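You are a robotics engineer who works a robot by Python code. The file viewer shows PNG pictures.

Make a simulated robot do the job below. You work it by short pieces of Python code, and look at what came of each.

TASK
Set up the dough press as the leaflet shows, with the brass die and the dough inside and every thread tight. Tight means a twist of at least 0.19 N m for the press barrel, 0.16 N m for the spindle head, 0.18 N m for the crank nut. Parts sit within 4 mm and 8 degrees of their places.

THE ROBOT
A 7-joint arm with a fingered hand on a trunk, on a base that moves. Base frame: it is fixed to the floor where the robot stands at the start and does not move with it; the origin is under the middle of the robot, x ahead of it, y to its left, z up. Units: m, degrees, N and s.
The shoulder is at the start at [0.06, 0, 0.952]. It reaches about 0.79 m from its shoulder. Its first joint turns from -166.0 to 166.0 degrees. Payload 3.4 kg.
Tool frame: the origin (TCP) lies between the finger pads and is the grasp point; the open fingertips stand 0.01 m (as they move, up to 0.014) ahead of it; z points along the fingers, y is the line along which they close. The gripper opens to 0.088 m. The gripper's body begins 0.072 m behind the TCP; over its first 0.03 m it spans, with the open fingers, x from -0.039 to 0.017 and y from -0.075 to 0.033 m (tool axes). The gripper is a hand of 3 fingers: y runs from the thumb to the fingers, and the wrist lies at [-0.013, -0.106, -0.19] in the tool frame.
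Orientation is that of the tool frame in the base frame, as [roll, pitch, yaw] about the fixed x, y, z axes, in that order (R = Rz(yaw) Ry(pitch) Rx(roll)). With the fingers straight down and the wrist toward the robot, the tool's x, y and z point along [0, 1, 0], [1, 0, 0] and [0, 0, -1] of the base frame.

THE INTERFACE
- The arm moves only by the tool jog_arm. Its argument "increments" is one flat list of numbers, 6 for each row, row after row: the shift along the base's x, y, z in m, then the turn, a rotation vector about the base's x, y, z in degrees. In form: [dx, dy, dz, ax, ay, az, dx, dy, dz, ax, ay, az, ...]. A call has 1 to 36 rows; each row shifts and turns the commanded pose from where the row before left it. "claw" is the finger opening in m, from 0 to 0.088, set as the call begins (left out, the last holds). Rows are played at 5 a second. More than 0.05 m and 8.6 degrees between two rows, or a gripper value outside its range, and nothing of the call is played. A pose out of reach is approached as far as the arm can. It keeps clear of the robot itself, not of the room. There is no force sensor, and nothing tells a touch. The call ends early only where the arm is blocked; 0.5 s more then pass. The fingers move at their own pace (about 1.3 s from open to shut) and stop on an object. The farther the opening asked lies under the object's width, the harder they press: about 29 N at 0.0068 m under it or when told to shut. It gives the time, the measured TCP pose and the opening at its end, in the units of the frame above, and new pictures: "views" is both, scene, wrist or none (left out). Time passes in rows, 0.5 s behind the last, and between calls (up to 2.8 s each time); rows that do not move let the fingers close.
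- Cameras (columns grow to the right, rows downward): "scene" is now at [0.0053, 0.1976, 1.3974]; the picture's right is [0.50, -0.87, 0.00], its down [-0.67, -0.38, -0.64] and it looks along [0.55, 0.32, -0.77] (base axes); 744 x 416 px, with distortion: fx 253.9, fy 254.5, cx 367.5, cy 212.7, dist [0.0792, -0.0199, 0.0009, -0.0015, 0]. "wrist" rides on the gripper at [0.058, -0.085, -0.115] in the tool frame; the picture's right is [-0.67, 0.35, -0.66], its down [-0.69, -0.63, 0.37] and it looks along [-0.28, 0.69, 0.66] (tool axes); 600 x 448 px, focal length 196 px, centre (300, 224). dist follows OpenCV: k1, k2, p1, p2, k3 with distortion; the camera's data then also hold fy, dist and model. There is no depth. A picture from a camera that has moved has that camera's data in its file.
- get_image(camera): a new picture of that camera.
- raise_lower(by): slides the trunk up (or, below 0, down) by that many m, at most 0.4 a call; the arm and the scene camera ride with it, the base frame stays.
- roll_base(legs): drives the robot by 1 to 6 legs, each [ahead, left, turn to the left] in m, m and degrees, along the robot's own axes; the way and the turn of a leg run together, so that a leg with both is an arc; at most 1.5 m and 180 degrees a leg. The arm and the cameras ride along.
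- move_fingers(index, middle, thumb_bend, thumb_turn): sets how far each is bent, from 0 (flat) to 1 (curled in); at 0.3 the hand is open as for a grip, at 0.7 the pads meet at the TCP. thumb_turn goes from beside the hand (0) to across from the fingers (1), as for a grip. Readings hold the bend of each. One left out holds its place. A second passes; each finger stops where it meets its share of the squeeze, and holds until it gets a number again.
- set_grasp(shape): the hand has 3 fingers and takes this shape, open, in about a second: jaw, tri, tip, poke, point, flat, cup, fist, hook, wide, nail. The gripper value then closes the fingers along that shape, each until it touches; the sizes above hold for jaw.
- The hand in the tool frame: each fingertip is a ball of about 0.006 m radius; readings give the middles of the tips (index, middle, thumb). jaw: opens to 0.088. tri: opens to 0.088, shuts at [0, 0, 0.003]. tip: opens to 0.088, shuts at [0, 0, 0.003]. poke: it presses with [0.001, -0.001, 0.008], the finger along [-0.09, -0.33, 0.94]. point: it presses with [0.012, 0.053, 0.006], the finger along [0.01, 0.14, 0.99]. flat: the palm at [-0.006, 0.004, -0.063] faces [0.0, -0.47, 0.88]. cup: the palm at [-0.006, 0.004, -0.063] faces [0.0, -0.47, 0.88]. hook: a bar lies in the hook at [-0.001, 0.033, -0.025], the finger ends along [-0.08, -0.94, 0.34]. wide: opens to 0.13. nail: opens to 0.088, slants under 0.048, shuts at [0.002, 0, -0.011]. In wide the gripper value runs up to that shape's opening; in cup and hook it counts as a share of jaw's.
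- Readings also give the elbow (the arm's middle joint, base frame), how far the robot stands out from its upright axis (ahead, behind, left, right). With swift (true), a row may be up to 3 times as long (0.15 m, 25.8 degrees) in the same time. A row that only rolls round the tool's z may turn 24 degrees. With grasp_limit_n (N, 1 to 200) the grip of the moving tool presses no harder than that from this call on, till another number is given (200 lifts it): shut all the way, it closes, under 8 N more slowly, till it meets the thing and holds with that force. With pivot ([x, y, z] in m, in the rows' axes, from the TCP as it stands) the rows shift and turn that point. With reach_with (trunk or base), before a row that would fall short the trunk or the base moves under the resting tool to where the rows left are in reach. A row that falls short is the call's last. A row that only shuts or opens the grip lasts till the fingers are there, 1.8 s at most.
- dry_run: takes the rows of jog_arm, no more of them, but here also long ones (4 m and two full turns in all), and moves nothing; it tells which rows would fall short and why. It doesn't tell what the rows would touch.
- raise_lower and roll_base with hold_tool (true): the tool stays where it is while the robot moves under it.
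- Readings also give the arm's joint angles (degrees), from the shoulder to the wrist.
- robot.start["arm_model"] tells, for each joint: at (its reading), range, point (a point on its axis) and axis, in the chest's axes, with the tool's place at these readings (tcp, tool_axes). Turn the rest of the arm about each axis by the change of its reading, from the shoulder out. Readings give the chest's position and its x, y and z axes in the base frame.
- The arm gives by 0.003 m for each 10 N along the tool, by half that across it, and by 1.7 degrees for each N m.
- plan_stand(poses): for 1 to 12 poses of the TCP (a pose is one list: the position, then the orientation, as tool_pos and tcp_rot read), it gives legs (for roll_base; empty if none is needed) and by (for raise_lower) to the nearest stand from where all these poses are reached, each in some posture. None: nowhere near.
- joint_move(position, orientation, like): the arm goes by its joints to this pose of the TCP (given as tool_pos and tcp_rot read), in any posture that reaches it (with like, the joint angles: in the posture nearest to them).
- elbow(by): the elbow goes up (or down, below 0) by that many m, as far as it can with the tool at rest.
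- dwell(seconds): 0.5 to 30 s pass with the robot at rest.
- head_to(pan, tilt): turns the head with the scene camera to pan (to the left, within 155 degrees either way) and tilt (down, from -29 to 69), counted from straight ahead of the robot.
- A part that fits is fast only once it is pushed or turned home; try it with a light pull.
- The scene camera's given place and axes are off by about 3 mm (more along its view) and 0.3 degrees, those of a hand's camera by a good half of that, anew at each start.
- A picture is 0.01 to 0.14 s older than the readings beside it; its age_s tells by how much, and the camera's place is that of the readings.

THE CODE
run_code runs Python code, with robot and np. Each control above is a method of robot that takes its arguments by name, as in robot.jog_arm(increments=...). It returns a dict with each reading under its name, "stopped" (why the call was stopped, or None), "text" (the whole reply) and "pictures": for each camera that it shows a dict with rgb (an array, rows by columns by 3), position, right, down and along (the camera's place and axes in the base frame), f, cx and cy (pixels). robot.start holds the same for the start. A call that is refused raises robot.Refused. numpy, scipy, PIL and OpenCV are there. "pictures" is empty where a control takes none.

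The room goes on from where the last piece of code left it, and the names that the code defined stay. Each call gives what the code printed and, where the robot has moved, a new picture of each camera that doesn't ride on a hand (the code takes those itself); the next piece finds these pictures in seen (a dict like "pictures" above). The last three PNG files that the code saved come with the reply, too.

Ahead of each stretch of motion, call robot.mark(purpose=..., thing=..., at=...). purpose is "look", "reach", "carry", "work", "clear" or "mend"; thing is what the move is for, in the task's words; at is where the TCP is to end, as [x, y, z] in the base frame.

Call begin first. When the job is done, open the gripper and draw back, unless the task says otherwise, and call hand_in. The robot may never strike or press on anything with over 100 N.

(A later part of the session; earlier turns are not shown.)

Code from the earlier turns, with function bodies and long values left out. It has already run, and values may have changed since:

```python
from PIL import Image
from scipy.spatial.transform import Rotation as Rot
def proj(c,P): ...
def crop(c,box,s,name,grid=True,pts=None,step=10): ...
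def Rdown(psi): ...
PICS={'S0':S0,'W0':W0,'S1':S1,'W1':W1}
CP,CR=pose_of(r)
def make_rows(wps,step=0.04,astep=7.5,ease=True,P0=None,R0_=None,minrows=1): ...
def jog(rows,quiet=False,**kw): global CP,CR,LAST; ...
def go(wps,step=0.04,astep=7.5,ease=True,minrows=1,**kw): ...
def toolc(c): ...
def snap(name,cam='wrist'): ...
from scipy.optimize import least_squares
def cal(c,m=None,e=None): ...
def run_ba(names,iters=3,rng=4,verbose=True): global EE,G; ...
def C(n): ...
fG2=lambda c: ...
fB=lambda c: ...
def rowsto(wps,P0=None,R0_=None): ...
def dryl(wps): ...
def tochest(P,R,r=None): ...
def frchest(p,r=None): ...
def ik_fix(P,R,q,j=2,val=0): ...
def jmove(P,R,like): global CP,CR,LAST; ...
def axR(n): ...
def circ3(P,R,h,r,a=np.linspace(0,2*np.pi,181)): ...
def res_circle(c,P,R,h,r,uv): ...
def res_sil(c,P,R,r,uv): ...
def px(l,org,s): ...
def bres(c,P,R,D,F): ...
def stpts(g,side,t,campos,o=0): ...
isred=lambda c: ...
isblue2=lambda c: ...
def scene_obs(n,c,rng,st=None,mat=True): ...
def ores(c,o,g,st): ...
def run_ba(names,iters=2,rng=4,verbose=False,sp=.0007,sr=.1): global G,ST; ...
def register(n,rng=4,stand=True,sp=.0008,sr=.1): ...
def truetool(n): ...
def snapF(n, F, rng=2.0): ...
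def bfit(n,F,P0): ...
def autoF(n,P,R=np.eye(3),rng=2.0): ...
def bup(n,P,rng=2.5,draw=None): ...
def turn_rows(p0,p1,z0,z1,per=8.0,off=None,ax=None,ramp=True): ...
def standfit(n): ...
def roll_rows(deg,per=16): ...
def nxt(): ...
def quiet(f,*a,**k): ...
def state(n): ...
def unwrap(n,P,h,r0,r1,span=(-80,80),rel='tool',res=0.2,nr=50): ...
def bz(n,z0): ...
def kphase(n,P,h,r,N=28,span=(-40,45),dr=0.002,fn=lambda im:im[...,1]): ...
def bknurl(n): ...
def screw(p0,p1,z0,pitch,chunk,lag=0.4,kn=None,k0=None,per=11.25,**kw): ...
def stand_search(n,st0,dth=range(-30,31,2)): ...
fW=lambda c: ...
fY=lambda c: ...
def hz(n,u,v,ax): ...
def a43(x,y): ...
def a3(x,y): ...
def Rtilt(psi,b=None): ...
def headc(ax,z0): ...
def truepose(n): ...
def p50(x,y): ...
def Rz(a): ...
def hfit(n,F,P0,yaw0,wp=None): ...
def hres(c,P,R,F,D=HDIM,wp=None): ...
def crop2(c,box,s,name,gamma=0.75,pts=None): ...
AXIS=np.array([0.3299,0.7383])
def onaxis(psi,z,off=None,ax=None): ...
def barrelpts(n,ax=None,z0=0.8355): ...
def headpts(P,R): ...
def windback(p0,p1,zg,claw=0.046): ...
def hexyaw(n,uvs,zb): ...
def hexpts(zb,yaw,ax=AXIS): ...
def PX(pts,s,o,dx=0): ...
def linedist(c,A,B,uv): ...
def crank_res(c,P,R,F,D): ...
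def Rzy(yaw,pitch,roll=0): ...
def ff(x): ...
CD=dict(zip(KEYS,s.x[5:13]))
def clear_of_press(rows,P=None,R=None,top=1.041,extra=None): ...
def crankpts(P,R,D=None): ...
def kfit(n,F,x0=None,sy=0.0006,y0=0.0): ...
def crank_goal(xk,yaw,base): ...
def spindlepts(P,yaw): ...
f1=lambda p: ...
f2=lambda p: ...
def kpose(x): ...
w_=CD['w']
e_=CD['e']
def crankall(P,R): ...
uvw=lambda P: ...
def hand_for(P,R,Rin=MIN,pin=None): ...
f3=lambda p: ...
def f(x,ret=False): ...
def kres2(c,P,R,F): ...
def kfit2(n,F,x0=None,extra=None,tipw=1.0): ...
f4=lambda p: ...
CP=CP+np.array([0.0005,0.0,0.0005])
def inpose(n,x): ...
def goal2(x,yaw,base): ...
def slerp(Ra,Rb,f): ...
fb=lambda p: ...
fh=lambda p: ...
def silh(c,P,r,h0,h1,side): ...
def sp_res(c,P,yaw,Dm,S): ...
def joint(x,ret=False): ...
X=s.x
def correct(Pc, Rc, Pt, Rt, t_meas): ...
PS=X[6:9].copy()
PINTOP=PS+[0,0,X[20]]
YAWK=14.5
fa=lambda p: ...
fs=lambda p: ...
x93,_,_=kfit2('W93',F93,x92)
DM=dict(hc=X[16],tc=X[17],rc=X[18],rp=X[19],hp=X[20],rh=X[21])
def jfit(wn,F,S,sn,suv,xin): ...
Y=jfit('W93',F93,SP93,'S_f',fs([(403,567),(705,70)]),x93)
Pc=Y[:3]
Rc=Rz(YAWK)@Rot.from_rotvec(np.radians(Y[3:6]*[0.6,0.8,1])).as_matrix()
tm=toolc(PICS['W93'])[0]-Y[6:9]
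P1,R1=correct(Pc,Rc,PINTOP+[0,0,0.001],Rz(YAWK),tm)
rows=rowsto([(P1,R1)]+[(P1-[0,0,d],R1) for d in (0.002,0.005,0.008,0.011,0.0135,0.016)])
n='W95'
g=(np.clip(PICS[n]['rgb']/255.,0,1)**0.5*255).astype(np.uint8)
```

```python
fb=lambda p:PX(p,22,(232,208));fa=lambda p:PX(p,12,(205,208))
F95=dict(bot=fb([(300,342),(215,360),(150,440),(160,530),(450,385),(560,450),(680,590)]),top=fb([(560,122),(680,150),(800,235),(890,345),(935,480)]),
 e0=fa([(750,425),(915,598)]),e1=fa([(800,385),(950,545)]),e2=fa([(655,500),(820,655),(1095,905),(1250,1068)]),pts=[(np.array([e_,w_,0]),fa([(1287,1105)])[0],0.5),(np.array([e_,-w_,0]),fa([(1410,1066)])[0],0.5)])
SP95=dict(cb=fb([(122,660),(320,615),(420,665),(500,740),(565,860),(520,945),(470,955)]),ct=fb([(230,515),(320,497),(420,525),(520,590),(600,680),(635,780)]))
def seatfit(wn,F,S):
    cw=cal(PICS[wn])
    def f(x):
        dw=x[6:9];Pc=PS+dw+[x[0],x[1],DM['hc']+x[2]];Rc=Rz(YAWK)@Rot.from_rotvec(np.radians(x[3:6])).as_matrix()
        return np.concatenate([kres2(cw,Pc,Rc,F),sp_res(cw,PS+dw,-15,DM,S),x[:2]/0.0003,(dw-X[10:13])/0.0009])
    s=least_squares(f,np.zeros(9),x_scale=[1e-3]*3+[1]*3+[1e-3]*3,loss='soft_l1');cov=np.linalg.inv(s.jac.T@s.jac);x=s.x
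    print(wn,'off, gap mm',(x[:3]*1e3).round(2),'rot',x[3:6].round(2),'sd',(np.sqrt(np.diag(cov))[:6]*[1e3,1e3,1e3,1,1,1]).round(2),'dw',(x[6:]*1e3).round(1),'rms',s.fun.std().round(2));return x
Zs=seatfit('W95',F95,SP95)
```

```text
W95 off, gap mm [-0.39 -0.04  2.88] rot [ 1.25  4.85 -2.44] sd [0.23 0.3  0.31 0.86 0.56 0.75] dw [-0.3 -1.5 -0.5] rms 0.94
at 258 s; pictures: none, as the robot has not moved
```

```python
Pc=PS+[Zs[0],Zs[1],DM['hc']+Zs[2]];Rc=Rz(YAWK)@Rot.from_rotvec(np.radians(Zs[3:6])).as_matrix()
tm=toolc(PICS['W95'])[0]-Zs[6:9]
Rt_goal=Rz(YAWK-2.8)@Rot.from_rotvec(np.radians([0.5,-0.3,0])).as_matrix()
Pa,Ra=correct(Pc,Rc,Pc-[0,0,0.0005],Rt_goal,tm);Pb,Rb=correct(Pc,Rc,Pc-[0,0,0.0036],Rt_goal,tm);print(Pa-CP,Pb-CP)
robot.mark(purpose="work",thing="crank",at=[float(x) for x in Pb])
jog(rowsto([((CP+Pa)/2,slerp(CR,Ra,0.5)),(Pa,Ra),((Pa+Pb)/2,Rb),(Pb,Rb)]))
n=nxt();snap(n);EE[n]=np.zeros(6)
crop(PICS[n],(205,208,330,302),12,'a.png')
g=(np.clip(PICS[n]['rgb']/255.,0,1)**0.6*255).astype(np.uint8);crop(dict(rgb=g),(232,208,280,258),22,'b.png');print(n)
```

```text
[-0.0005 -0.0003  0.0026] [-0.0005 -0.0003 -0.0005]
t 259.4 pos [0.3628 0.7416 1.0224] psi -167.9 rot [90.6, 6.2, -162.4] w 0.0001 stop None 
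   err mm [0.3 0.6 2. ] rot err [ 0.14 -0.13  0.11] q [49.8, 104.5, 72.5, 84.5, 36.1, 71.9, -137.9] 
   tips [[0.0059, 0.0033, 0.0042], [-0.0088, 0.0017, 0.0031], [0.0011, -0.0089, 0.0035]] bend [0.69, 0.71, 0.68, 1.0]
W96 rest pose [0.3633 0.7418 1.0227] psi -170.03 err mm [0.8 0.8 2.3] rot err [-0.07 -0.04 -0.17]
W96
at 259 s; pictures: scene, a.png, b.png
```

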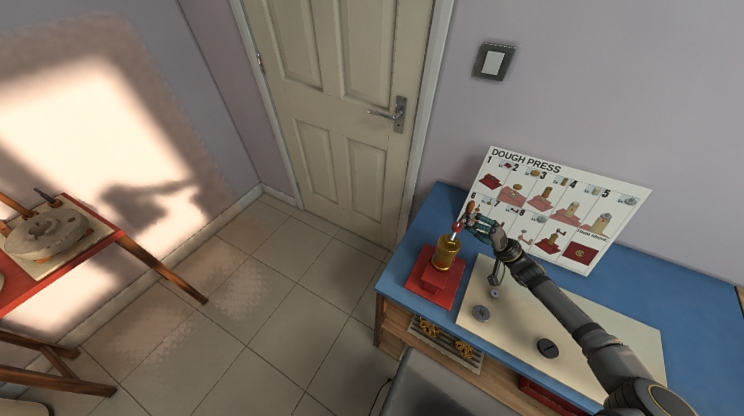

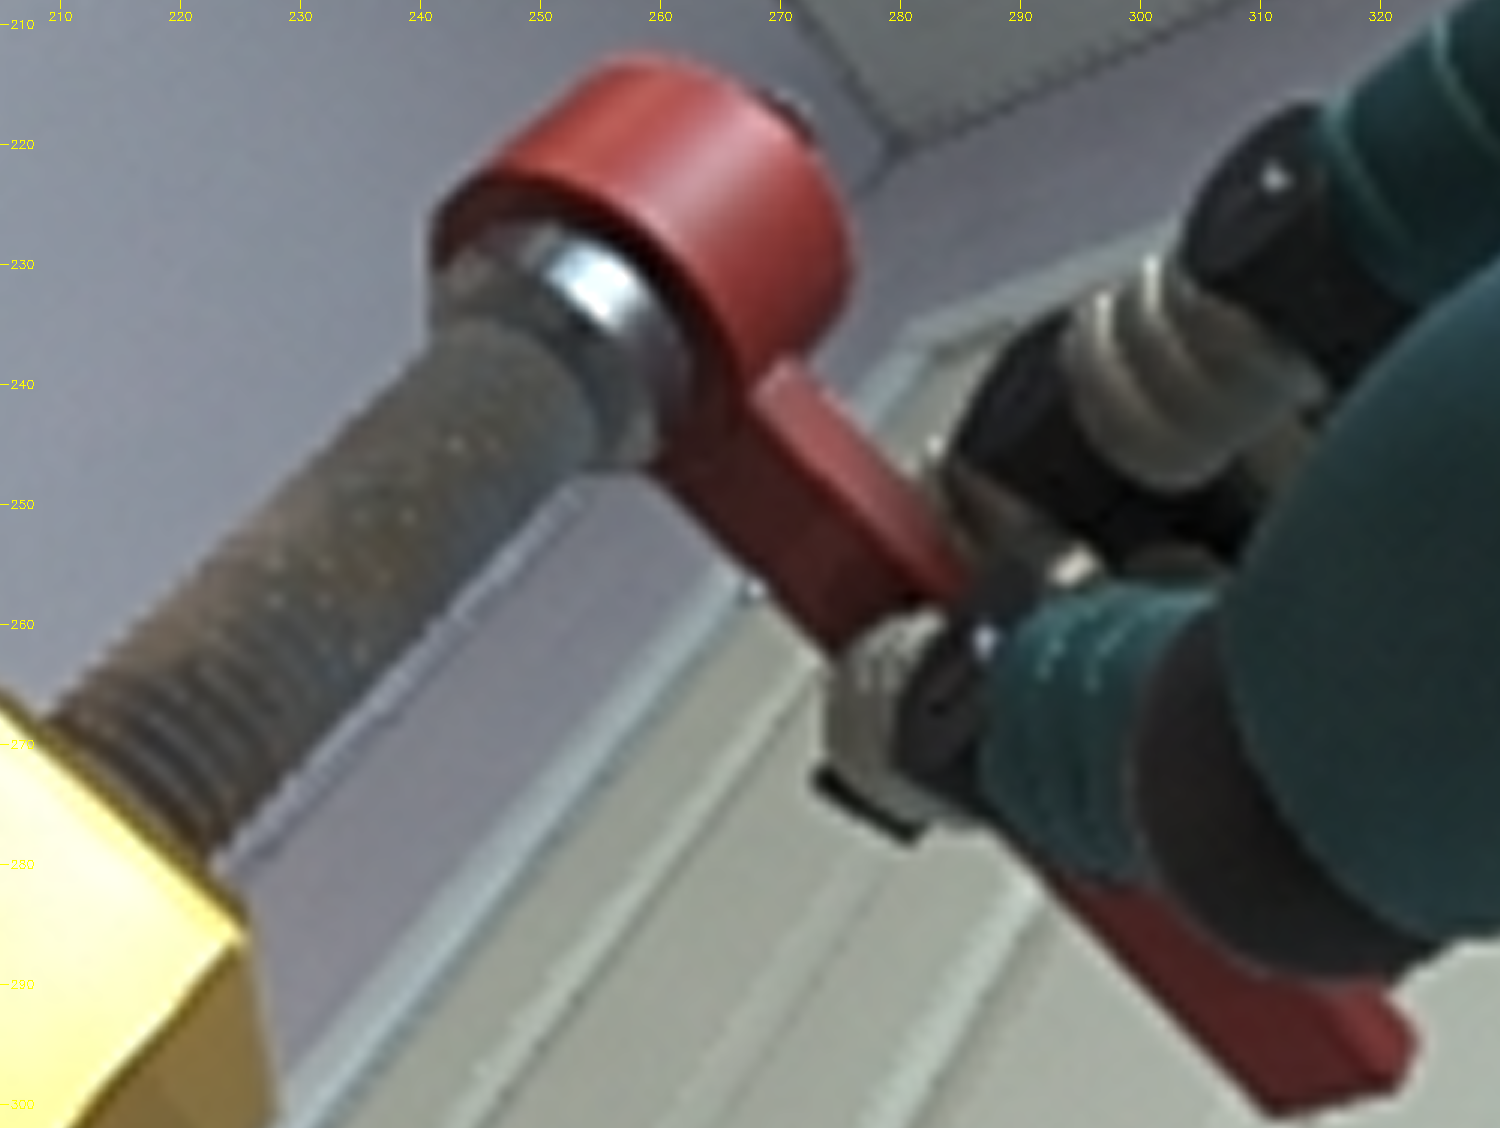

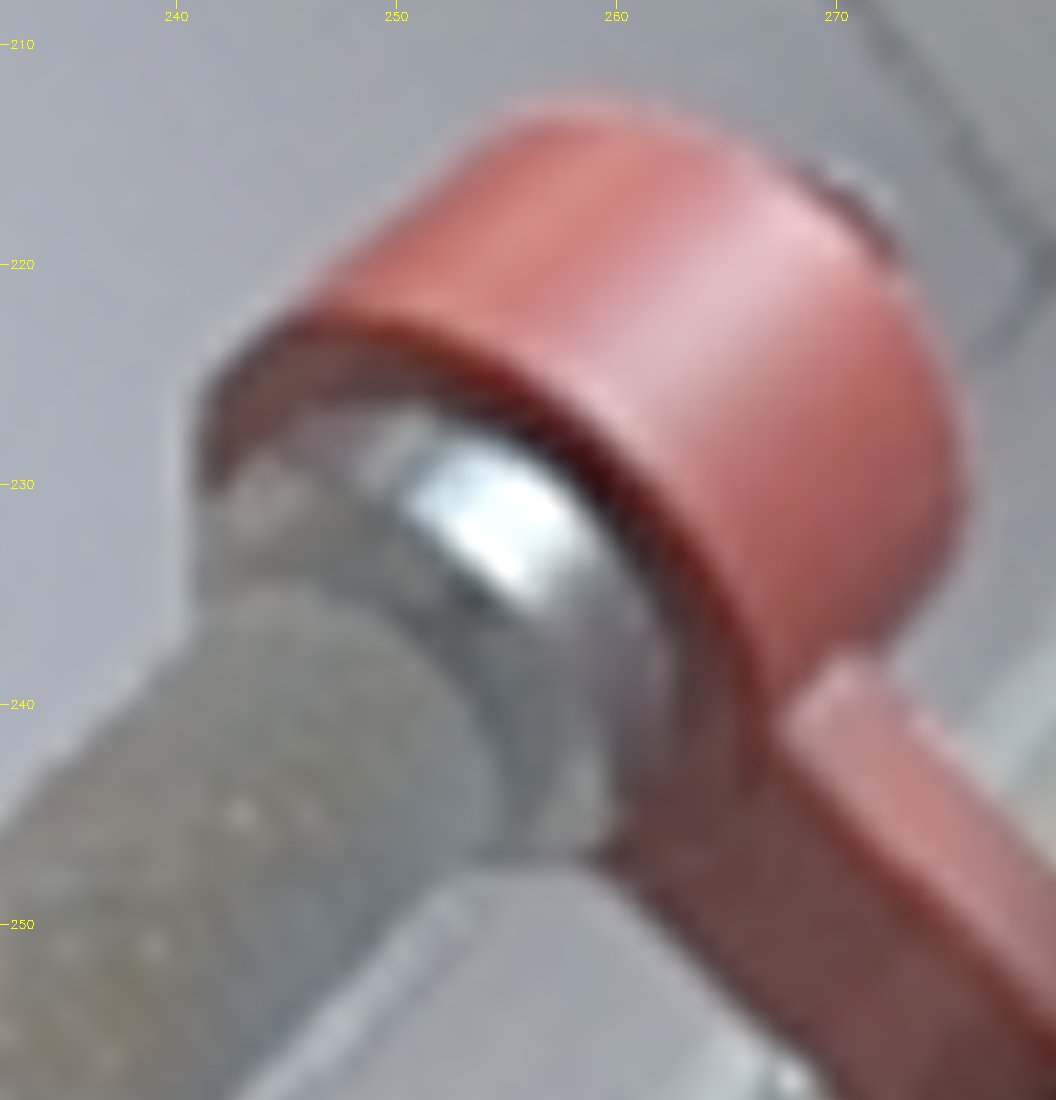

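```python
F96=dict(bot=fb([(350,322),(270,335),(200,400),(198,470),(480,365),(600,445),(700,560)]),top=fb([(600,102),(700,128),(800,195),(915,335),(965,480)]),
 e0=fa([(765,425),(915,590)]),e1=fa([(815,385),(945,540)]),e2=fa([(665,490),(820,655),(1070,905),(1235,1080)]),pts=[(np.array([e_,w_,0]),fa([(1273,1120)])[0],0.5),(np.array([e_,-w_,0]),fa([(1398,1092)])[0],0.5)])
SP96=dict(cb=fb([(195,540),(380,515),(480,575),(560,660),(612,790),(580,860),(500,868)]),ct=fb([(310,410),(400,400),(500,435),(590,510),(650,600),(678,700)]))
Zs=seatfit('W96',F96,SP96)
ims=[]
for k in ('W79','W86','W87','W88','W68','W39'):
    c=C(k);P=np.array([0.4166,0.5853,0.778]);uv=proj(c,P[None])[0];d=(P-c['position'])@c['along'];print(k,uv,d)
for k,box in (('W79',(135,225,205,290)),('W86',(320,355,375,415))):
    crop(PICS[k],box,16,k+'.png')
```

```text
W96 off, gap mm [0.08 0.04 0.05] rot [ 1.66  1.63 -2.09] sd [0.22 0.29 0.31 0.87 0.54 0.77] dw [ 0.9 -1.3  0.1] rms 1.01
W79 [167.2375 257.0063] 0.13755150467548266
W86 [346.7579 384.3551] 0.19529973360494257
W87 [370.7301 392.534 ] 0.17596393292526918
W88 [370.297  392.6562] 0.17586307840918566
W68 [275.3804 226.5331] 0.40963552847473644
W39 [205.3288 329.9467] 0.13159963777445696
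at 259 s; pictures: W79.png, W86.png
```

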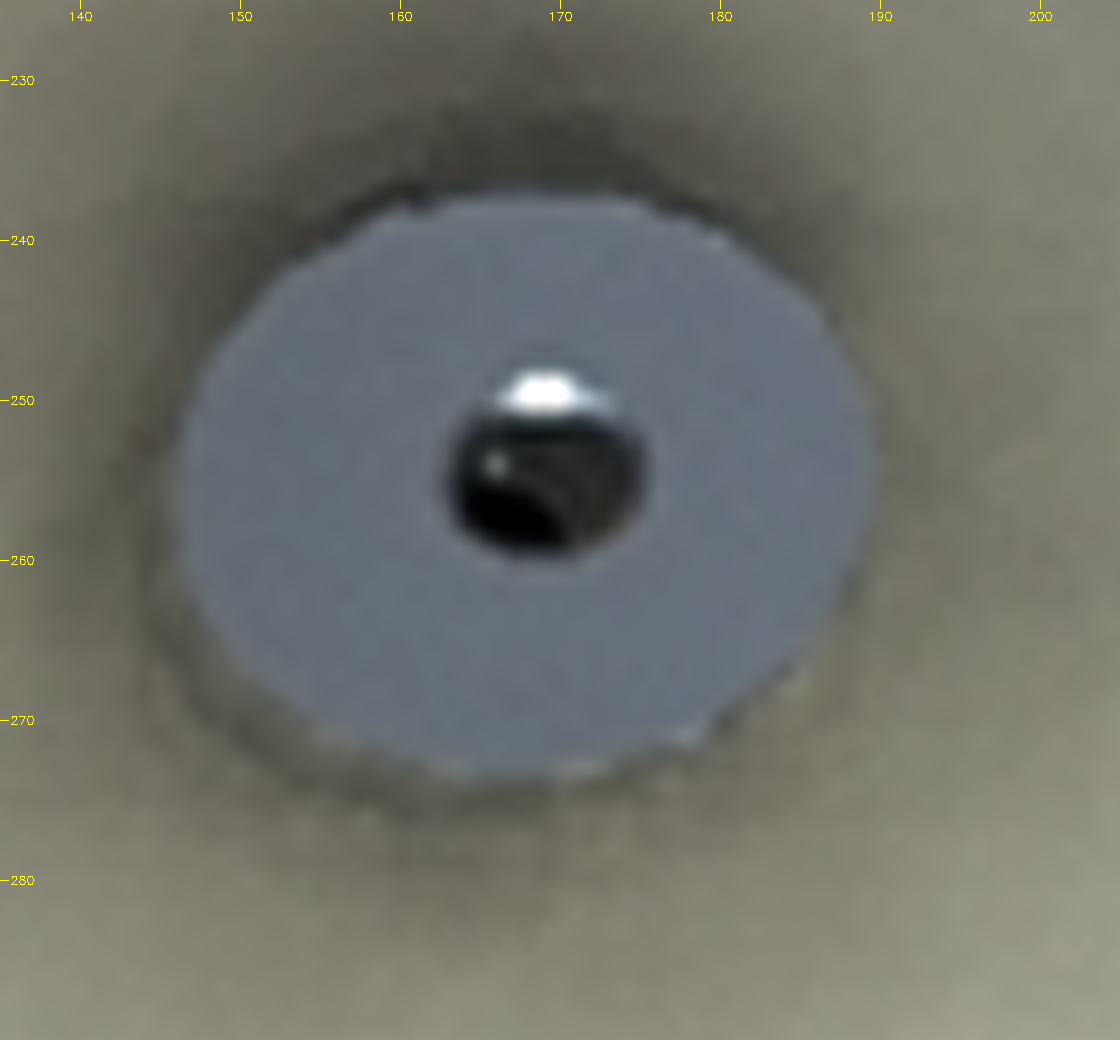

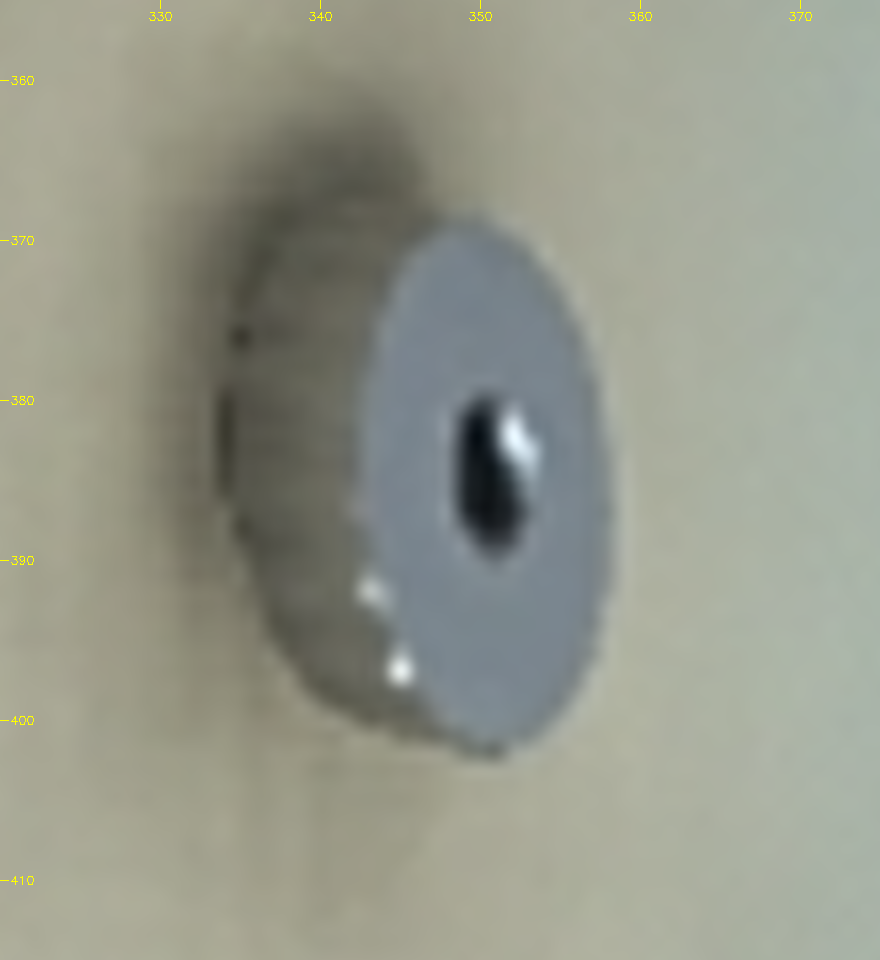

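```python
g1=lambda p:PX(p,16,(135,225));g2=lambda p:PX(p,16,(320,355))
NF={'W79':dict(top=g1([(530,190),(640,200),(730,240),(820,315),(875,430),(860,550),(790,660),(680,740),(520,775),(380,750),(250,680),(180,560),(175,470),(215,365),(300,268),(400,212)]),hole=g1([(445,480),(470,535),(545,563),(620,530),(650,465),(615,400),(545,372),(475,405)]),bot=g1([(150,640),(220,740),(330,795),(430,815)])),
 'W86':dict(top=g2([(465,215),(520,245),(575,330),(605,430),(615,540),(595,660),(555,725),(500,748),(440,715),(385,610),(358,500),(365,380),(400,270)]),hole=g2([(485,392),(455,460),(465,530),(497,558),(528,525),(535,455)]),bot=g2([(222,440),(240,335),(240,535),(275,645),(320,695)]))}
def f(x):
    o=[]
    for i,k in enumerate(NF):
        c=C(k);P=np.r_[x[:2],x[2]]+x[6+3*i:9+3*i];F=NF[k]
        o+=[res_circle(c,P,np.eye(3),x[3],x[4],F['top'])/.3,res_circle(c,P,np.eye(3),x[3],x[5],F['hole'])/.4,res_circle(c,P,np.eye(3),0,x[4]+0.0004,F['bot'])/.6]
    return np.concatenate(o+[x[6:]/0.0006,[(x[2]-0.7688)/0.0005]])
s=least_squares(f,np.r_[0.4166,0.5853,0.769,0.012,0.012,0.0035,np.zeros(6)],x_scale=1e-3,loss='soft_l1');NUT=s.x[:6].copy();print(NUT,(s.x[6:]*1e3).round(1),s.fun.std())
zn=1.047
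base=[(CP-0.045*CR[:,2],CR),(np.array([0.41,0.62,0.97]),slerp(CR,Rdown(90),0.5)),(np.r_[NUT[:2],0.86],Rdown(90)),(np.r_[NUT[:2],0.78],Rdown(90)),(np.r_[NUT[:2],0.9],Rdown(90)),(np.array([0.36,0.66,1.09]),Rdown(110)),(np.r_[AXIS,1.08],Rdown(120))]
for pmax in (160,170,180,190):
    print(pmax,end=' ');dryl(base+[(np.r_[AXIS,1.07],Rdown(pmax)),(np.r_[AXIS,zn],Rdown(pmax))])
for pmin in (-80,-90,-100,-110,-120):
    print(pmin,end=' ');dryl(base+[(np.r_[AXIS,1.07],Rdown(150)),(np.r_[AXIS,zn],Rdown(150)),(np.r_[AXIS,zn],Rdown(30)),(np.r_[AXIS,zn-0.005],Rdown(pmin))])
```

```text
[0.4189 0.5867 0.7694 0.0099 0.013  0.004 ] [-1.2 -0.1  0.1  1.2  0.1  0.7] 0.773209364706385
160 every row is in reach
170 every row is in reach
180 every row is in reach
190 every row is in reach
-80 every row is in reach
-90 every row is in reach
-100 every row is in reach
-110 would fall short: row 11 (row 11: joint 6 at its end (1 is at the shoulder); short by 0.002 m and 3.0 degrees; no clear posture reaches the last pose from here; it does with the base 0.1 m ahead and 0.0 to the left; it does with the tool turned by [14.0, -5.0, 0.0] degrees about the base axes; with reach_with the robot looks for a place from which the rows are in reach)
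-120 would fall short: row 11 (row 11: joint 6 at its end (1 is at the shoulder); short by 0.001 m and 15.0 degrees; no clear posture reaches the last pose from here; it does with the base 0.1 m ahead and 0.0 to the left; it does with the tool turned by [13.0, -7.0, 0.0] degrees about the base axes; with reach_with the robot looks for a place from which the rows are in reach)
at 259 s; pictures: scene
```

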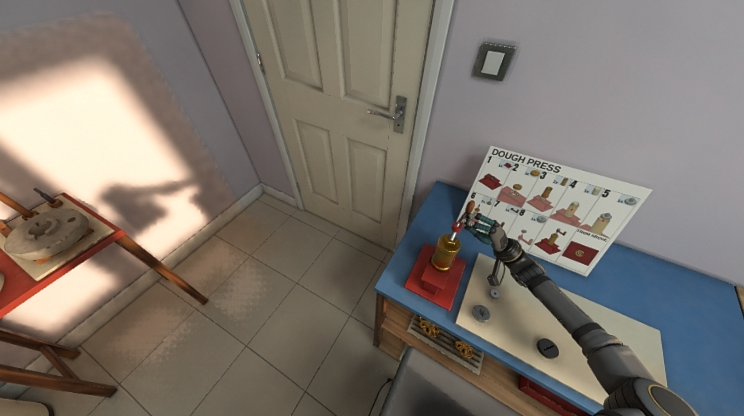

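```python
PSN=125;RN=Rdown(PSN)
PN=np.r_[NUT[:2],NUT[2]+0.0098]-RN@np.array([-0.002,0,0])
back=-CR[:,2].copy();back[2]=0;back/=np.linalg.norm(back)
wps=[(CP+0.02*back,CR),(CP+0.045*back,slerp(CR,RN,0.03)),(np.array([0.405,0.635,0.985]),slerp(CR,RN,0.45)),(np.r_[PN[:2]+[0,0.006],0.88],slerp(CR,RN,0.93)),(np.r_[PN[:2],0.815],RN)]
rows=np.vstack([np.zeros((2,6)),make_rows(wps,step=0.025,astep=7)])
print(len(rows),clear_of_press(rows));t=robot.dry_run(increments=[float(x) for x in rows.ravel()])['text'];print(t[:200])
if t.startswith('every row'):
    robot.mark(purpose="clear",thing="crank",at=[float(x) for x in wps[1][0]])
    jog(rows[:5],claw=0.040,quiet=True)
    n=nxt();snap(n);EE[n]=np.zeros(6);crop(PICS[n],(190,170,350,320),7,'a.png')
    robot.mark(purpose="reach",thing="crank nut",at=[float(x) for x in PN])
    jog(rows[5:])
    n=nxt();snap(n);register(n);t,Rt_=truepose(n);print(t-CP)
    def nutpts(P,R): return np.vstack([circ3(P,R,NUT[3],NUT[4])[::4],circ3(P,R,0,NUT[4]+.0004)[::6],circ3(P,R,NUT[3],NUT[5])[::10]])
    crop(PICS[n],(235,235,320,310),14,'b.png',pts=proj(C(n),nutpts(NUT[:3],np.eye(3))))
```

```text
19 [(11, 0), (11, 0), (15, 0), (32, 0), (43, 0), (52, 0), (61, 0), (71, 0), (81, 0), (82, 0), (78, 0), (79, 0), (84, 0), (87, 4), (90, 4), (92, 4), (93, 4), (94, 4), (94, 4)]
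every row is in reach
fingertips at the last pose, as now bent (base frame): [[0.411, 0.586, 0.812], [0.423, 0.593, 0.813], [0.422, 0.578, 0.813]]
W97 rest pose [0.3815 0.6918 1.0172] psi 146.54 err mm [1.7 1.9 1.4] rot err [-0.18  0.13 -0.12]
t 265.6 pos [0.4188 0.5843 0.8143] psi 125.0 rot [-179.8, 0.0, -145.0] w 0.0405 stop None 
   err mm [ 1.5 -1.3 -0.7] rot err [-0.16 -0.11 -0.  ] q [40.1, 65.7, 42.0, 84.0, -5.9, 55.8, -111.2] 
   tips [[0.0045, 0.0257, 0.0029], [-0.0084, 0.026, 0.0031], [0.0007, -0.0269, 0.0017]] bend [0.52, 0.52, 0.51, 1.0]
W98 rest pose [0.4215 0.5854 0.8139] psi 124.89 err mm [ 4.2 -0.2 -1.1] rot err [-0.31 -0.31 -0.11]
reg W98 [ 0.49 -2.07  0.04] [-0.02 -0.08  0.02] [(0, 20, 0.04, 0.19), (1, 23, 0.09, 0.14), (6, 35, -0.03, 0.25), (2, 26, -0.16, 0.09), (7, 21, -0.31, 0.12), (8, 20, -0.52, 0.29)]
[ 0.0024  0.0003 -0.0002]
at 266 s; pictures: scene, a.png, b.png
```

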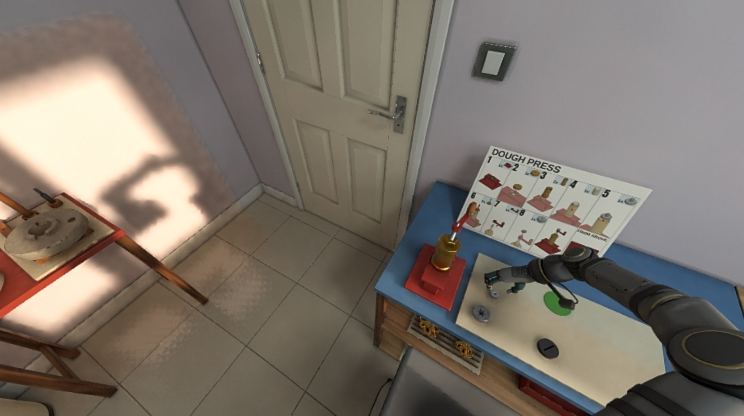

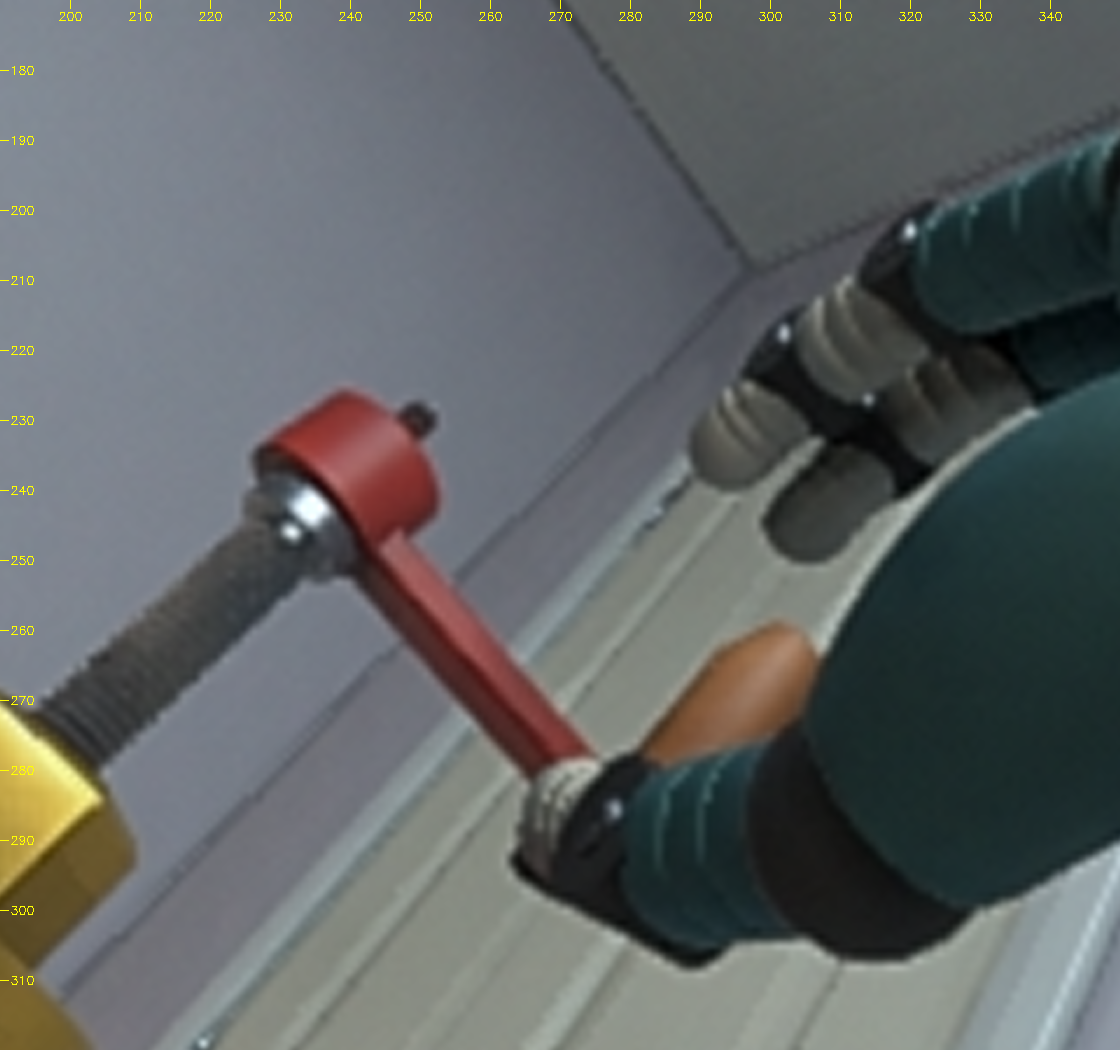

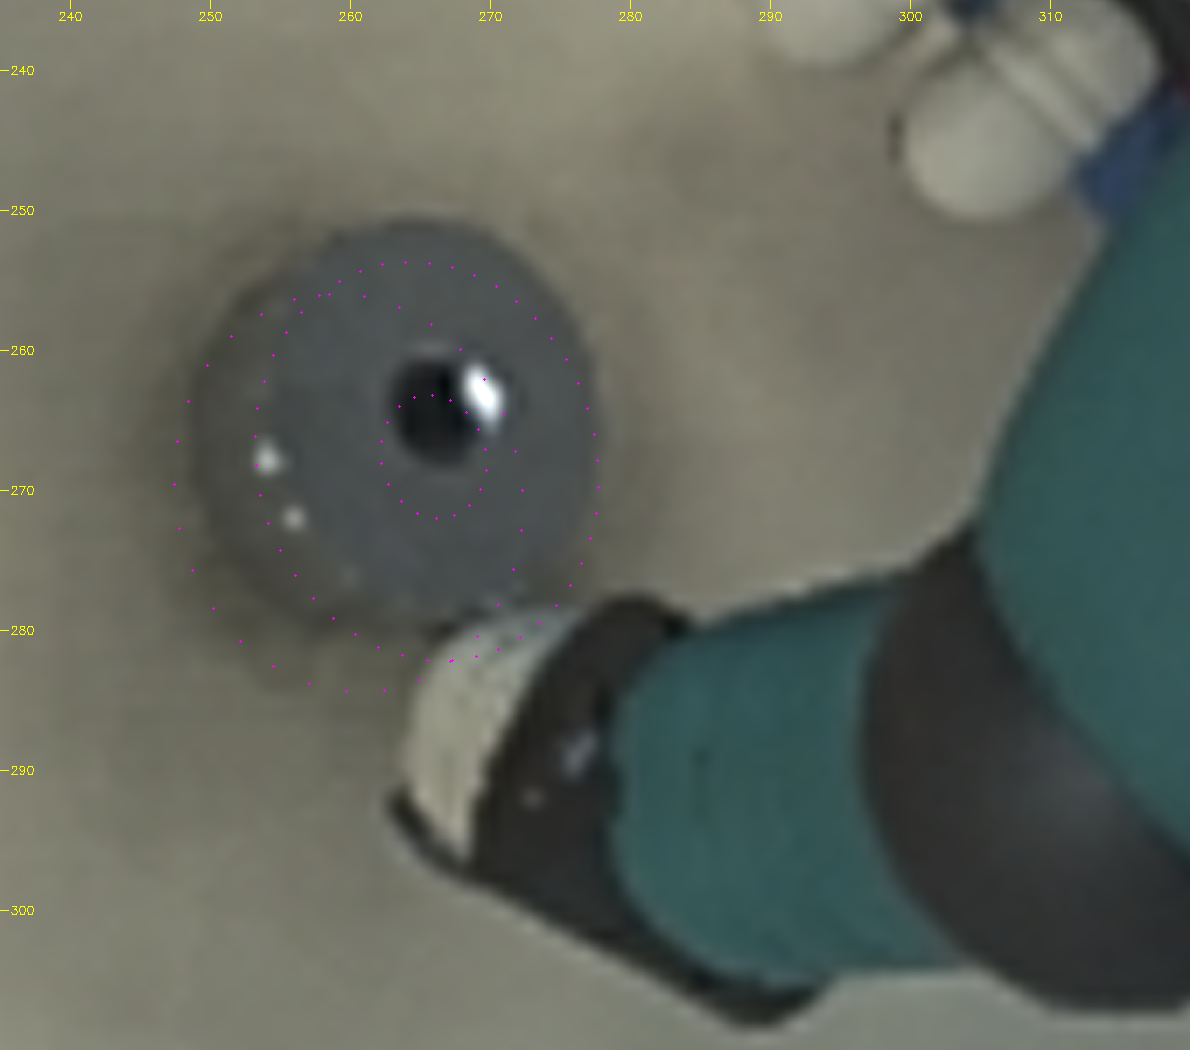

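```python
g3=lambda p:PX(p,14,(235,235))
NF['W98']=dict(top=g3([(410,217),(490,235),(560,300),(597,390),(598,480),(570,560),(350,578),(293,517),(265,457),(262,370),(290,285),(340,235)]),hole=g3([(430,347),(390,390),(397,440),(445,468),(490,445),(503,400),(475,358)]),bot=g3([(192,400),(195,490),(225,570),(270,615),(225,315)]))
def nfit(keys,fixdim=None):
    def f(x):
        o=[]
        for i,k in enumerate(keys):
            c=C(k);P=x[:3]+x[6+3*i:9+3*i];F=NF[k]
            o+=[res_circle(c,P,np.eye(3),x[3],x[4],F['top'])/.3,res_circle(c,P,np.eye(3),x[3],x[5],F['hole'])/.4,res_circle(c,P,np.eye(3),0,x[4]+0.0003,F['bot'])/.6]
        if fixdim is not None: o.append((x[3:6]-fixdim)/0.0001)
        return np.concatenate(o+[x[6:]/0.0006,[(x[2]-0.7688)/0.0005]])
    s=least_squares(f,np.r_[NUT,np.zeros(3*len(keys))],x_scale=1e-3,loss='soft_l1');print(keys,s.x[:6],(s.x[6:]*1e3).round(1),s.fun.std().round(2));return s.x
a=nfit(['W86','W98']);nfit(['W79'],a[3:6]);nfit(['W98'],a[3:6]);nfit(['W86'],a[3:6])
ims=[crop(PICS[k],(468,282,504,326),12,None) for k in ('S_a','S_b','S_g')]
Image.fromarray(np.hstack(ims)).save('s.png')
```

```text
['W86', 'W98'] [0.4174 0.5865 0.7709 0.01   0.0128 0.0041] [ 1.1 -0.2  0.3 -1.1  0.2  0.6] 0.96
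['W79'] [0.4178 0.5866 0.7689 0.01   0.013  0.004 ] [ 0.  -0.   0.2] 0.67
['W98'] [0.4162 0.5883 0.769  0.01   0.013  0.0041] [-0.   0.   0.3] 0.78
['W86'] [0.4213 0.5872 0.7689 0.01   0.0129 0.0041] [-0.  -0.   0.1] 0.55
at 266 s; pictures: s.png
```

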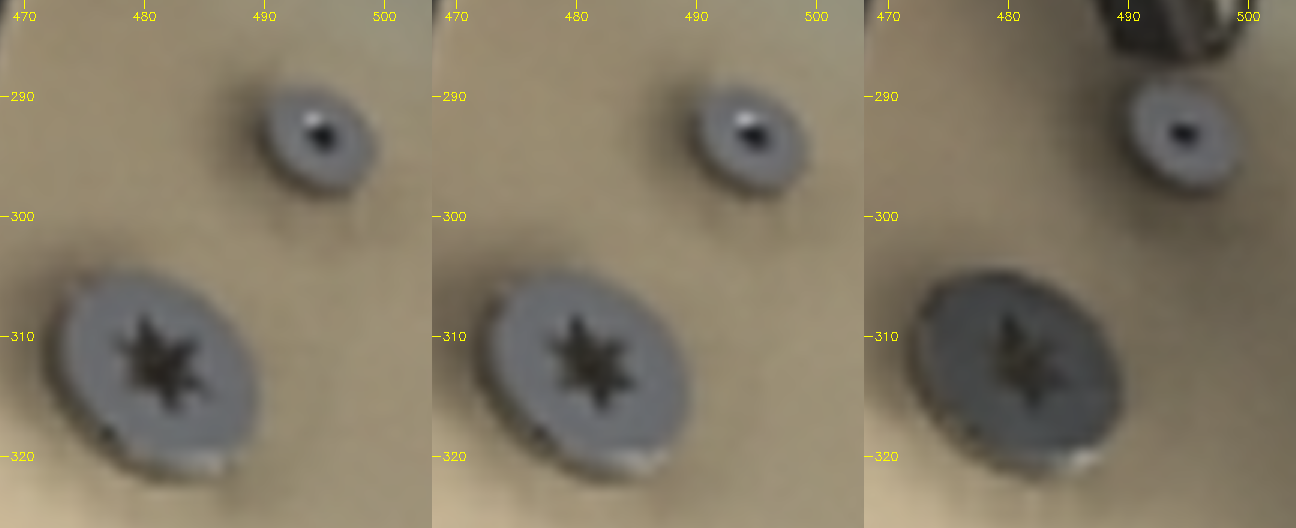

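```python
for mode in ('reg','raw'):
    keys=['W79','W86','W98']
    def f(x):
        o=[]
        for i,k in enumerate(keys):
            c=C(k) if mode=='reg' else cal(PICS[k]);P=x[:3]+x[6+3*i:9+3*i];F=NF[k]
            o+=[res_circle(c,P,np.eye(3),x[3],x[4],F['top'])/.3,res_circle(c,P,np.eye(3),x[3],x[5],F['hole'])/.4,res_circle(c,P,np.eye(3),0,x[4]+0.0003,F['bot'])/.6]
        return np.concatenate(o+[x[6:]/(0.0006 if mode=='reg' else 0.001)])
    s=least_squares(f,np.r_[NUT,np.zeros(9)],x_scale=1e-3,loss='soft_l1');print(mode,s.x[:6],(s.x[6:]*1e3).round(1),s.fun.std().round(2))
    t,Rt_=truepose('W98') if mode=='reg' else toolc(PICS['W98']);print(' nut base in tool',Rt_.T@(s.x[:3]+s.x[12:15]-t),'t',t,'CP',CP)
    if mode=='reg': NR=s.x.copy()
```

```text
reg [0.4166 0.5857 0.7733 0.0095 0.0127 0.0039] [ 0.3  0.1 -0.  -0.  -0.  -0.2 -0.3 -0.1  0.3] 0.68
 nut base in tool [0.0029 0.0021 0.0412] t [0.4197 0.5858 0.8148] CP [0.4173 0.5856 0.815 ]
raw [0.4178 0.5851 0.7722 0.0095 0.0128 0.004 ] [-0.4  0.3  0.4  0.1 -0.7 -0.7  0.3  0.3  0.3] 0.67
 nut base in tool [0.0028 0.0022 0.0415] t [0.4215 0.5854 0.8139] CP [0.4173 0.5856 0.815 ]
at 266 s; pictures: none, as the robot has not moved
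```

```python
d=CR@np.array([0.0047,0.0023,0.0326]);Pn=CP+d
robot.mark(purpose="reach",thing="crank nut",at=[float(x) for x in Pn])
go([(Pn+[0,0,0.016],CR),(Pn,CR)],step=0.011)
n=nxt();snap(n);register(n);t,Rt_=truepose(n);print(t-CP,Rt_.T@(NR[:3]-t))
NUT=NR[:6].copy()
g=(np.clip(PICS[n]['rgb']/255.,0,1)**0.6*255).astype(np.uint8)
crop(dict(rgb=g),(255,225,325,305),14,'b.png',pts=proj(C(n),nutpts(NUT[:3],np.eye(3))));
```

```text
t 267.1 pos [0.4146 0.5863 0.7828] psi 125.0 rot [-179.7, 0.0, -145.0] w 0.0405 stop None 
   err mm [2.5 1.6 0.4] rot err [-0.25 -0.17 -0.  ] q [39.1, 69.7, 40.4, 83.5, -7.0, 52.6, -112.6] 
   tips [[0.0045, 0.0257, 0.0029], [-0.0084, 0.026, 0.0031], [0.0007, -0.0269, 0.0017]] bend [0.52, 0.52, 0.51, 1.0]
W99 rest pose [0.4135 0.5853 0.7817] psi 124.91 err mm [ 1.4  0.6 -0.7] rot err [-0.25 -0.36 -0.09]
reg W99 [ 2.   -1.27  0.68] [-0.1  -0.27  0.01] [(0, 18, 0.09, 0.33), (1, 22, 0.11, 0.2), (6, 35, -0.04, 0.27), (2, 27, -0.17, 0.1), (7, 22, -0.54, 0.16), (8, 18, -0.9, 0.27)]
[0.0008 0.002  0.0001] [-0.0024 -0.0029  0.0092]
at 267 s; pictures: scene, b.png
```

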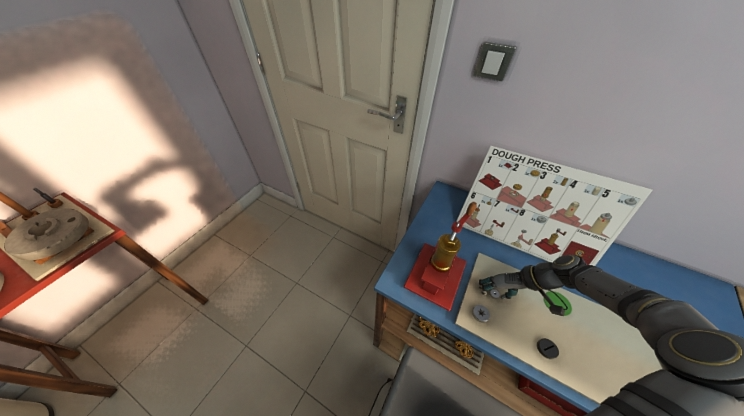

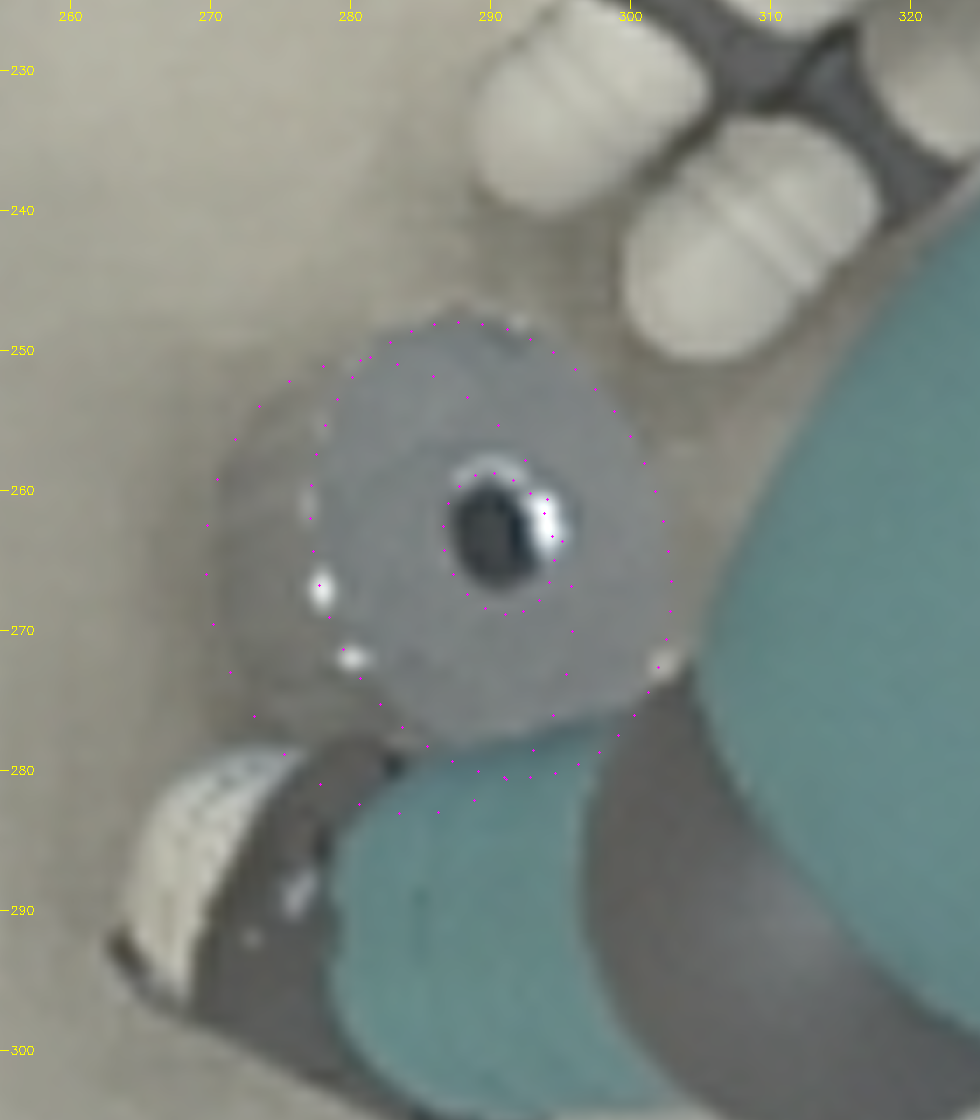

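```python
d=CR@np.array([0.0,-0.0015,0.0010])
jog(np.vstack([np.r_[d,0,0,0],np.zeros((3,6))]),claw=0.0175)
n1=nxt();snap(n1)
robot.mark(purpose="carry",thing="crank nut",at=[float(AXIS[0]),float(AXIS[1]),1.047])
go([(CP+[0,0,0.025],CR)],step=0.012)
n2=nxt();snap(n2)
ims=[]
for k in (n1,n2):
    g=(np.clip(PICS[k]['rgb']/255.,0,1)**0.7*255).astype(np.uint8);ims.append(crop(dict(rgb=g),(262,230,322,295),14,None))
Image.fromarray(np.hstack(ims)).save('b.png')
```

```text
t 268.3 pos [0.4134 0.5843 0.7812] psi 125.0 rot [-179.7, 0.1, -145.0] w 0.016 stop None 
   err mm [ 0.4  0.8 -0.2] rot err [-0.19 -0.25 -0.  ] q [39.3, 69.9, 40.3, 83.3, -7.0, 52.7, -112.8] 
   tips [[0.0053, 0.0121, 0.0016], [-0.0091, 0.0133, 0.0024], [0.0002, -0.008, -0.0001]] bend [0.66, 0.65, 0.64, 1.0]
W100 rest pose [0.4143 0.5844 0.78  ] psi 125.01 err mm [ 1.4  0.9 -1.4] rot err [-0.31 -0.31  0.01]
t 269.6 pos [0.4134 0.584  0.8066] psi 125.0 rot [-179.7, 0.1, -145.0] w 0.0175 stop None 
   err mm [0.4 0.5 0.2] rot err [-0.19 -0.25 -0.  ] q [40.5, 66.2, 41.7, 85.5, -6.1, 54.2, -111.7] 
   tips [[0.0055, 0.0145, 0.0025], [-0.0084, 0.0151, 0.0029], [0.0004, -0.015, 0.002]] bend [0.62, 0.62, 0.62, 1.0]
W101 rest pose [0.4148 0.5836 0.8062] psi 124.90 err mm [ 1.9  0.1 -0.2] rot err [-0.29 -0.35 -0.1 ]
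at 270 s; pictures: scene, b.png
```

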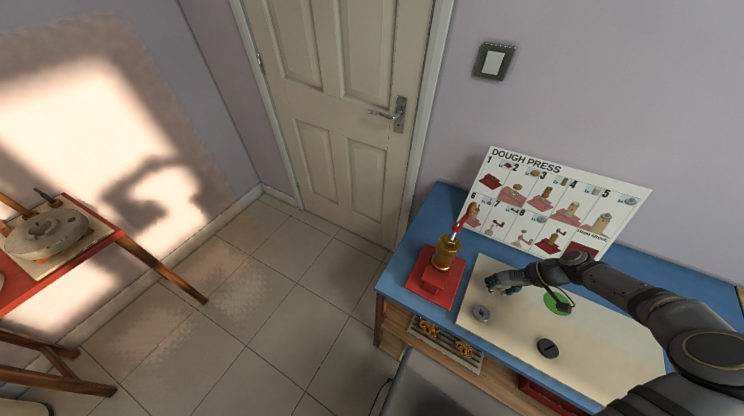

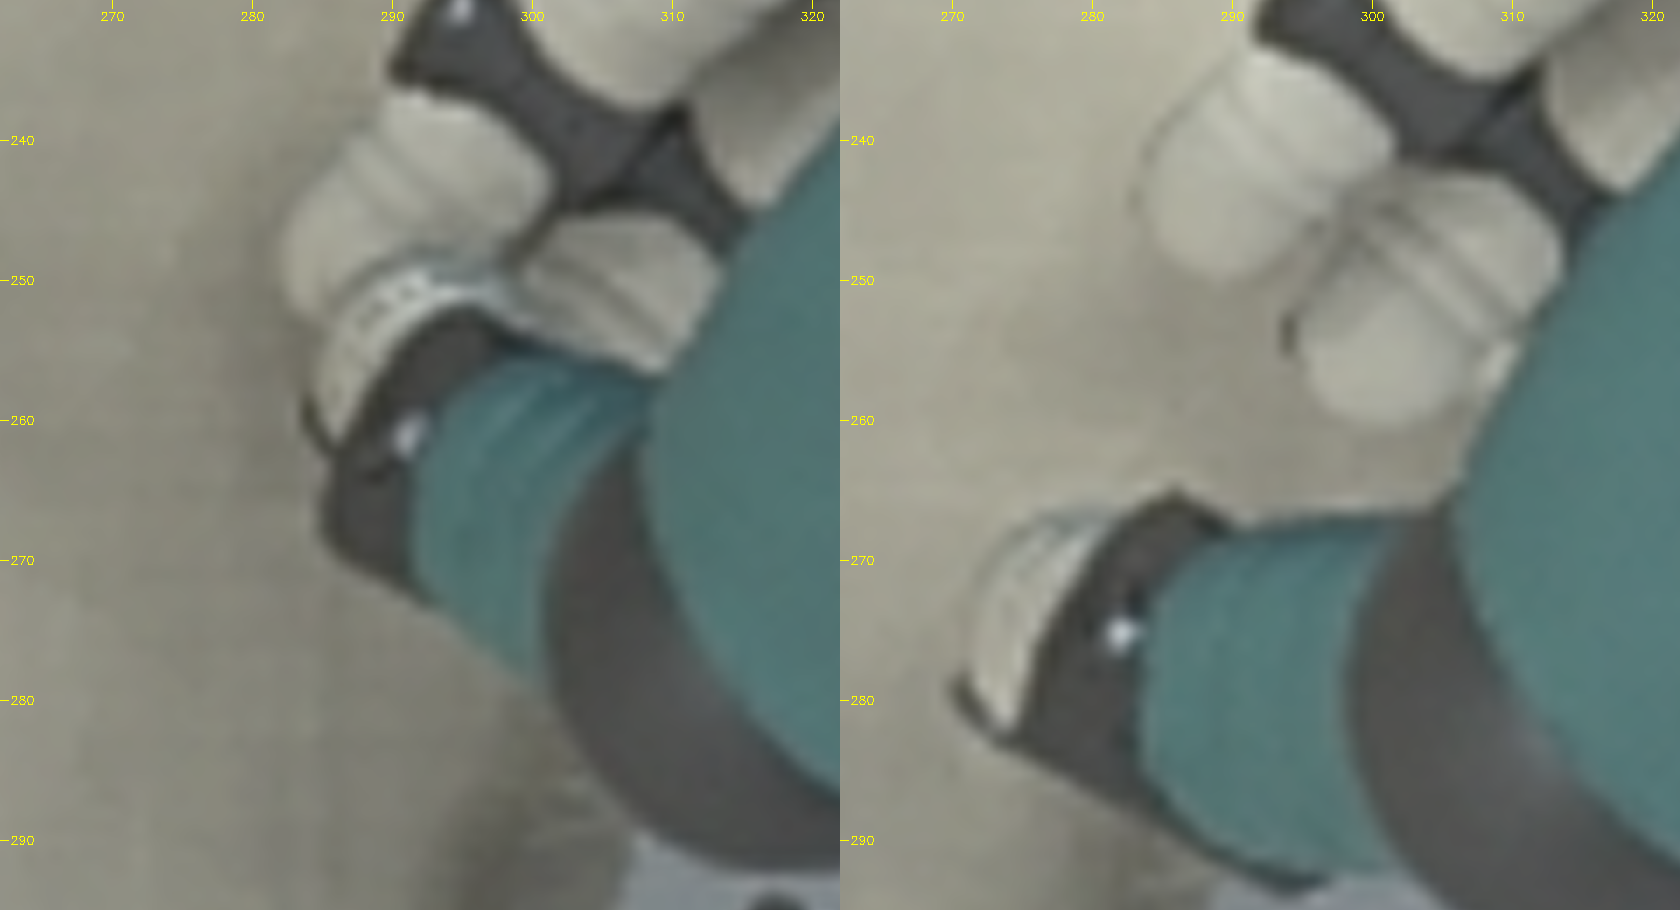

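```python
n=nxt();snap(n);register(n);snap('S_h','scene');register('S_h')
g=(np.clip(PICS[n]['rgb']/255.,0,1)**0.8*255).astype(np.uint8);crop(dict(rgb=g),(250,230,370,340),10,'a.png')
g=(np.clip(PICS['W100']['rgb']/255.,0,1)**0.8*255).astype(np.uint8);crop(dict(rgb=g),(250,230,370,340),10,'b.png')
crop(PICS['S_h'],(465,260,545,330),12,'s.png');print(n)
```

```text
W102 rest pose [0.4148 0.5836 0.8062] psi 124.90 err mm [ 1.9  0.1 -0.2] rot err [-0.29 -0.35 -0.1 ]
reg W102 [ 0.14 -0.95  0.95] [-0.06 -0.16  0.  ] [(0, 19, 0.03, 0.23), (1, 23, 0.08, 0.15), (6, 35, -0.04, 0.24), (2, 28, -0.13, 0.12), (7, 20, -0.41, 0.13), (8, 19, -0.58, 0.3)]
reg S_h [0.33 0.22 0.47] [ 0.01  0.   -0.  ] [(0, 33, 0.04, 0.07), (5, 16, 0.09, 0.19), (1, 12, -0.0, 0.09), (6, 35, 0.03, 0.15), (2, 9, -0.04, 0.11), (7, 35, -0.16, 0.16), (3, 11, -0.09, 0.15), (8, 35, -0.09, 0.21), (4, 22, 0.02, 0.2)]
W102
at 270 s; pictures: a.png, b.png, s.png
```

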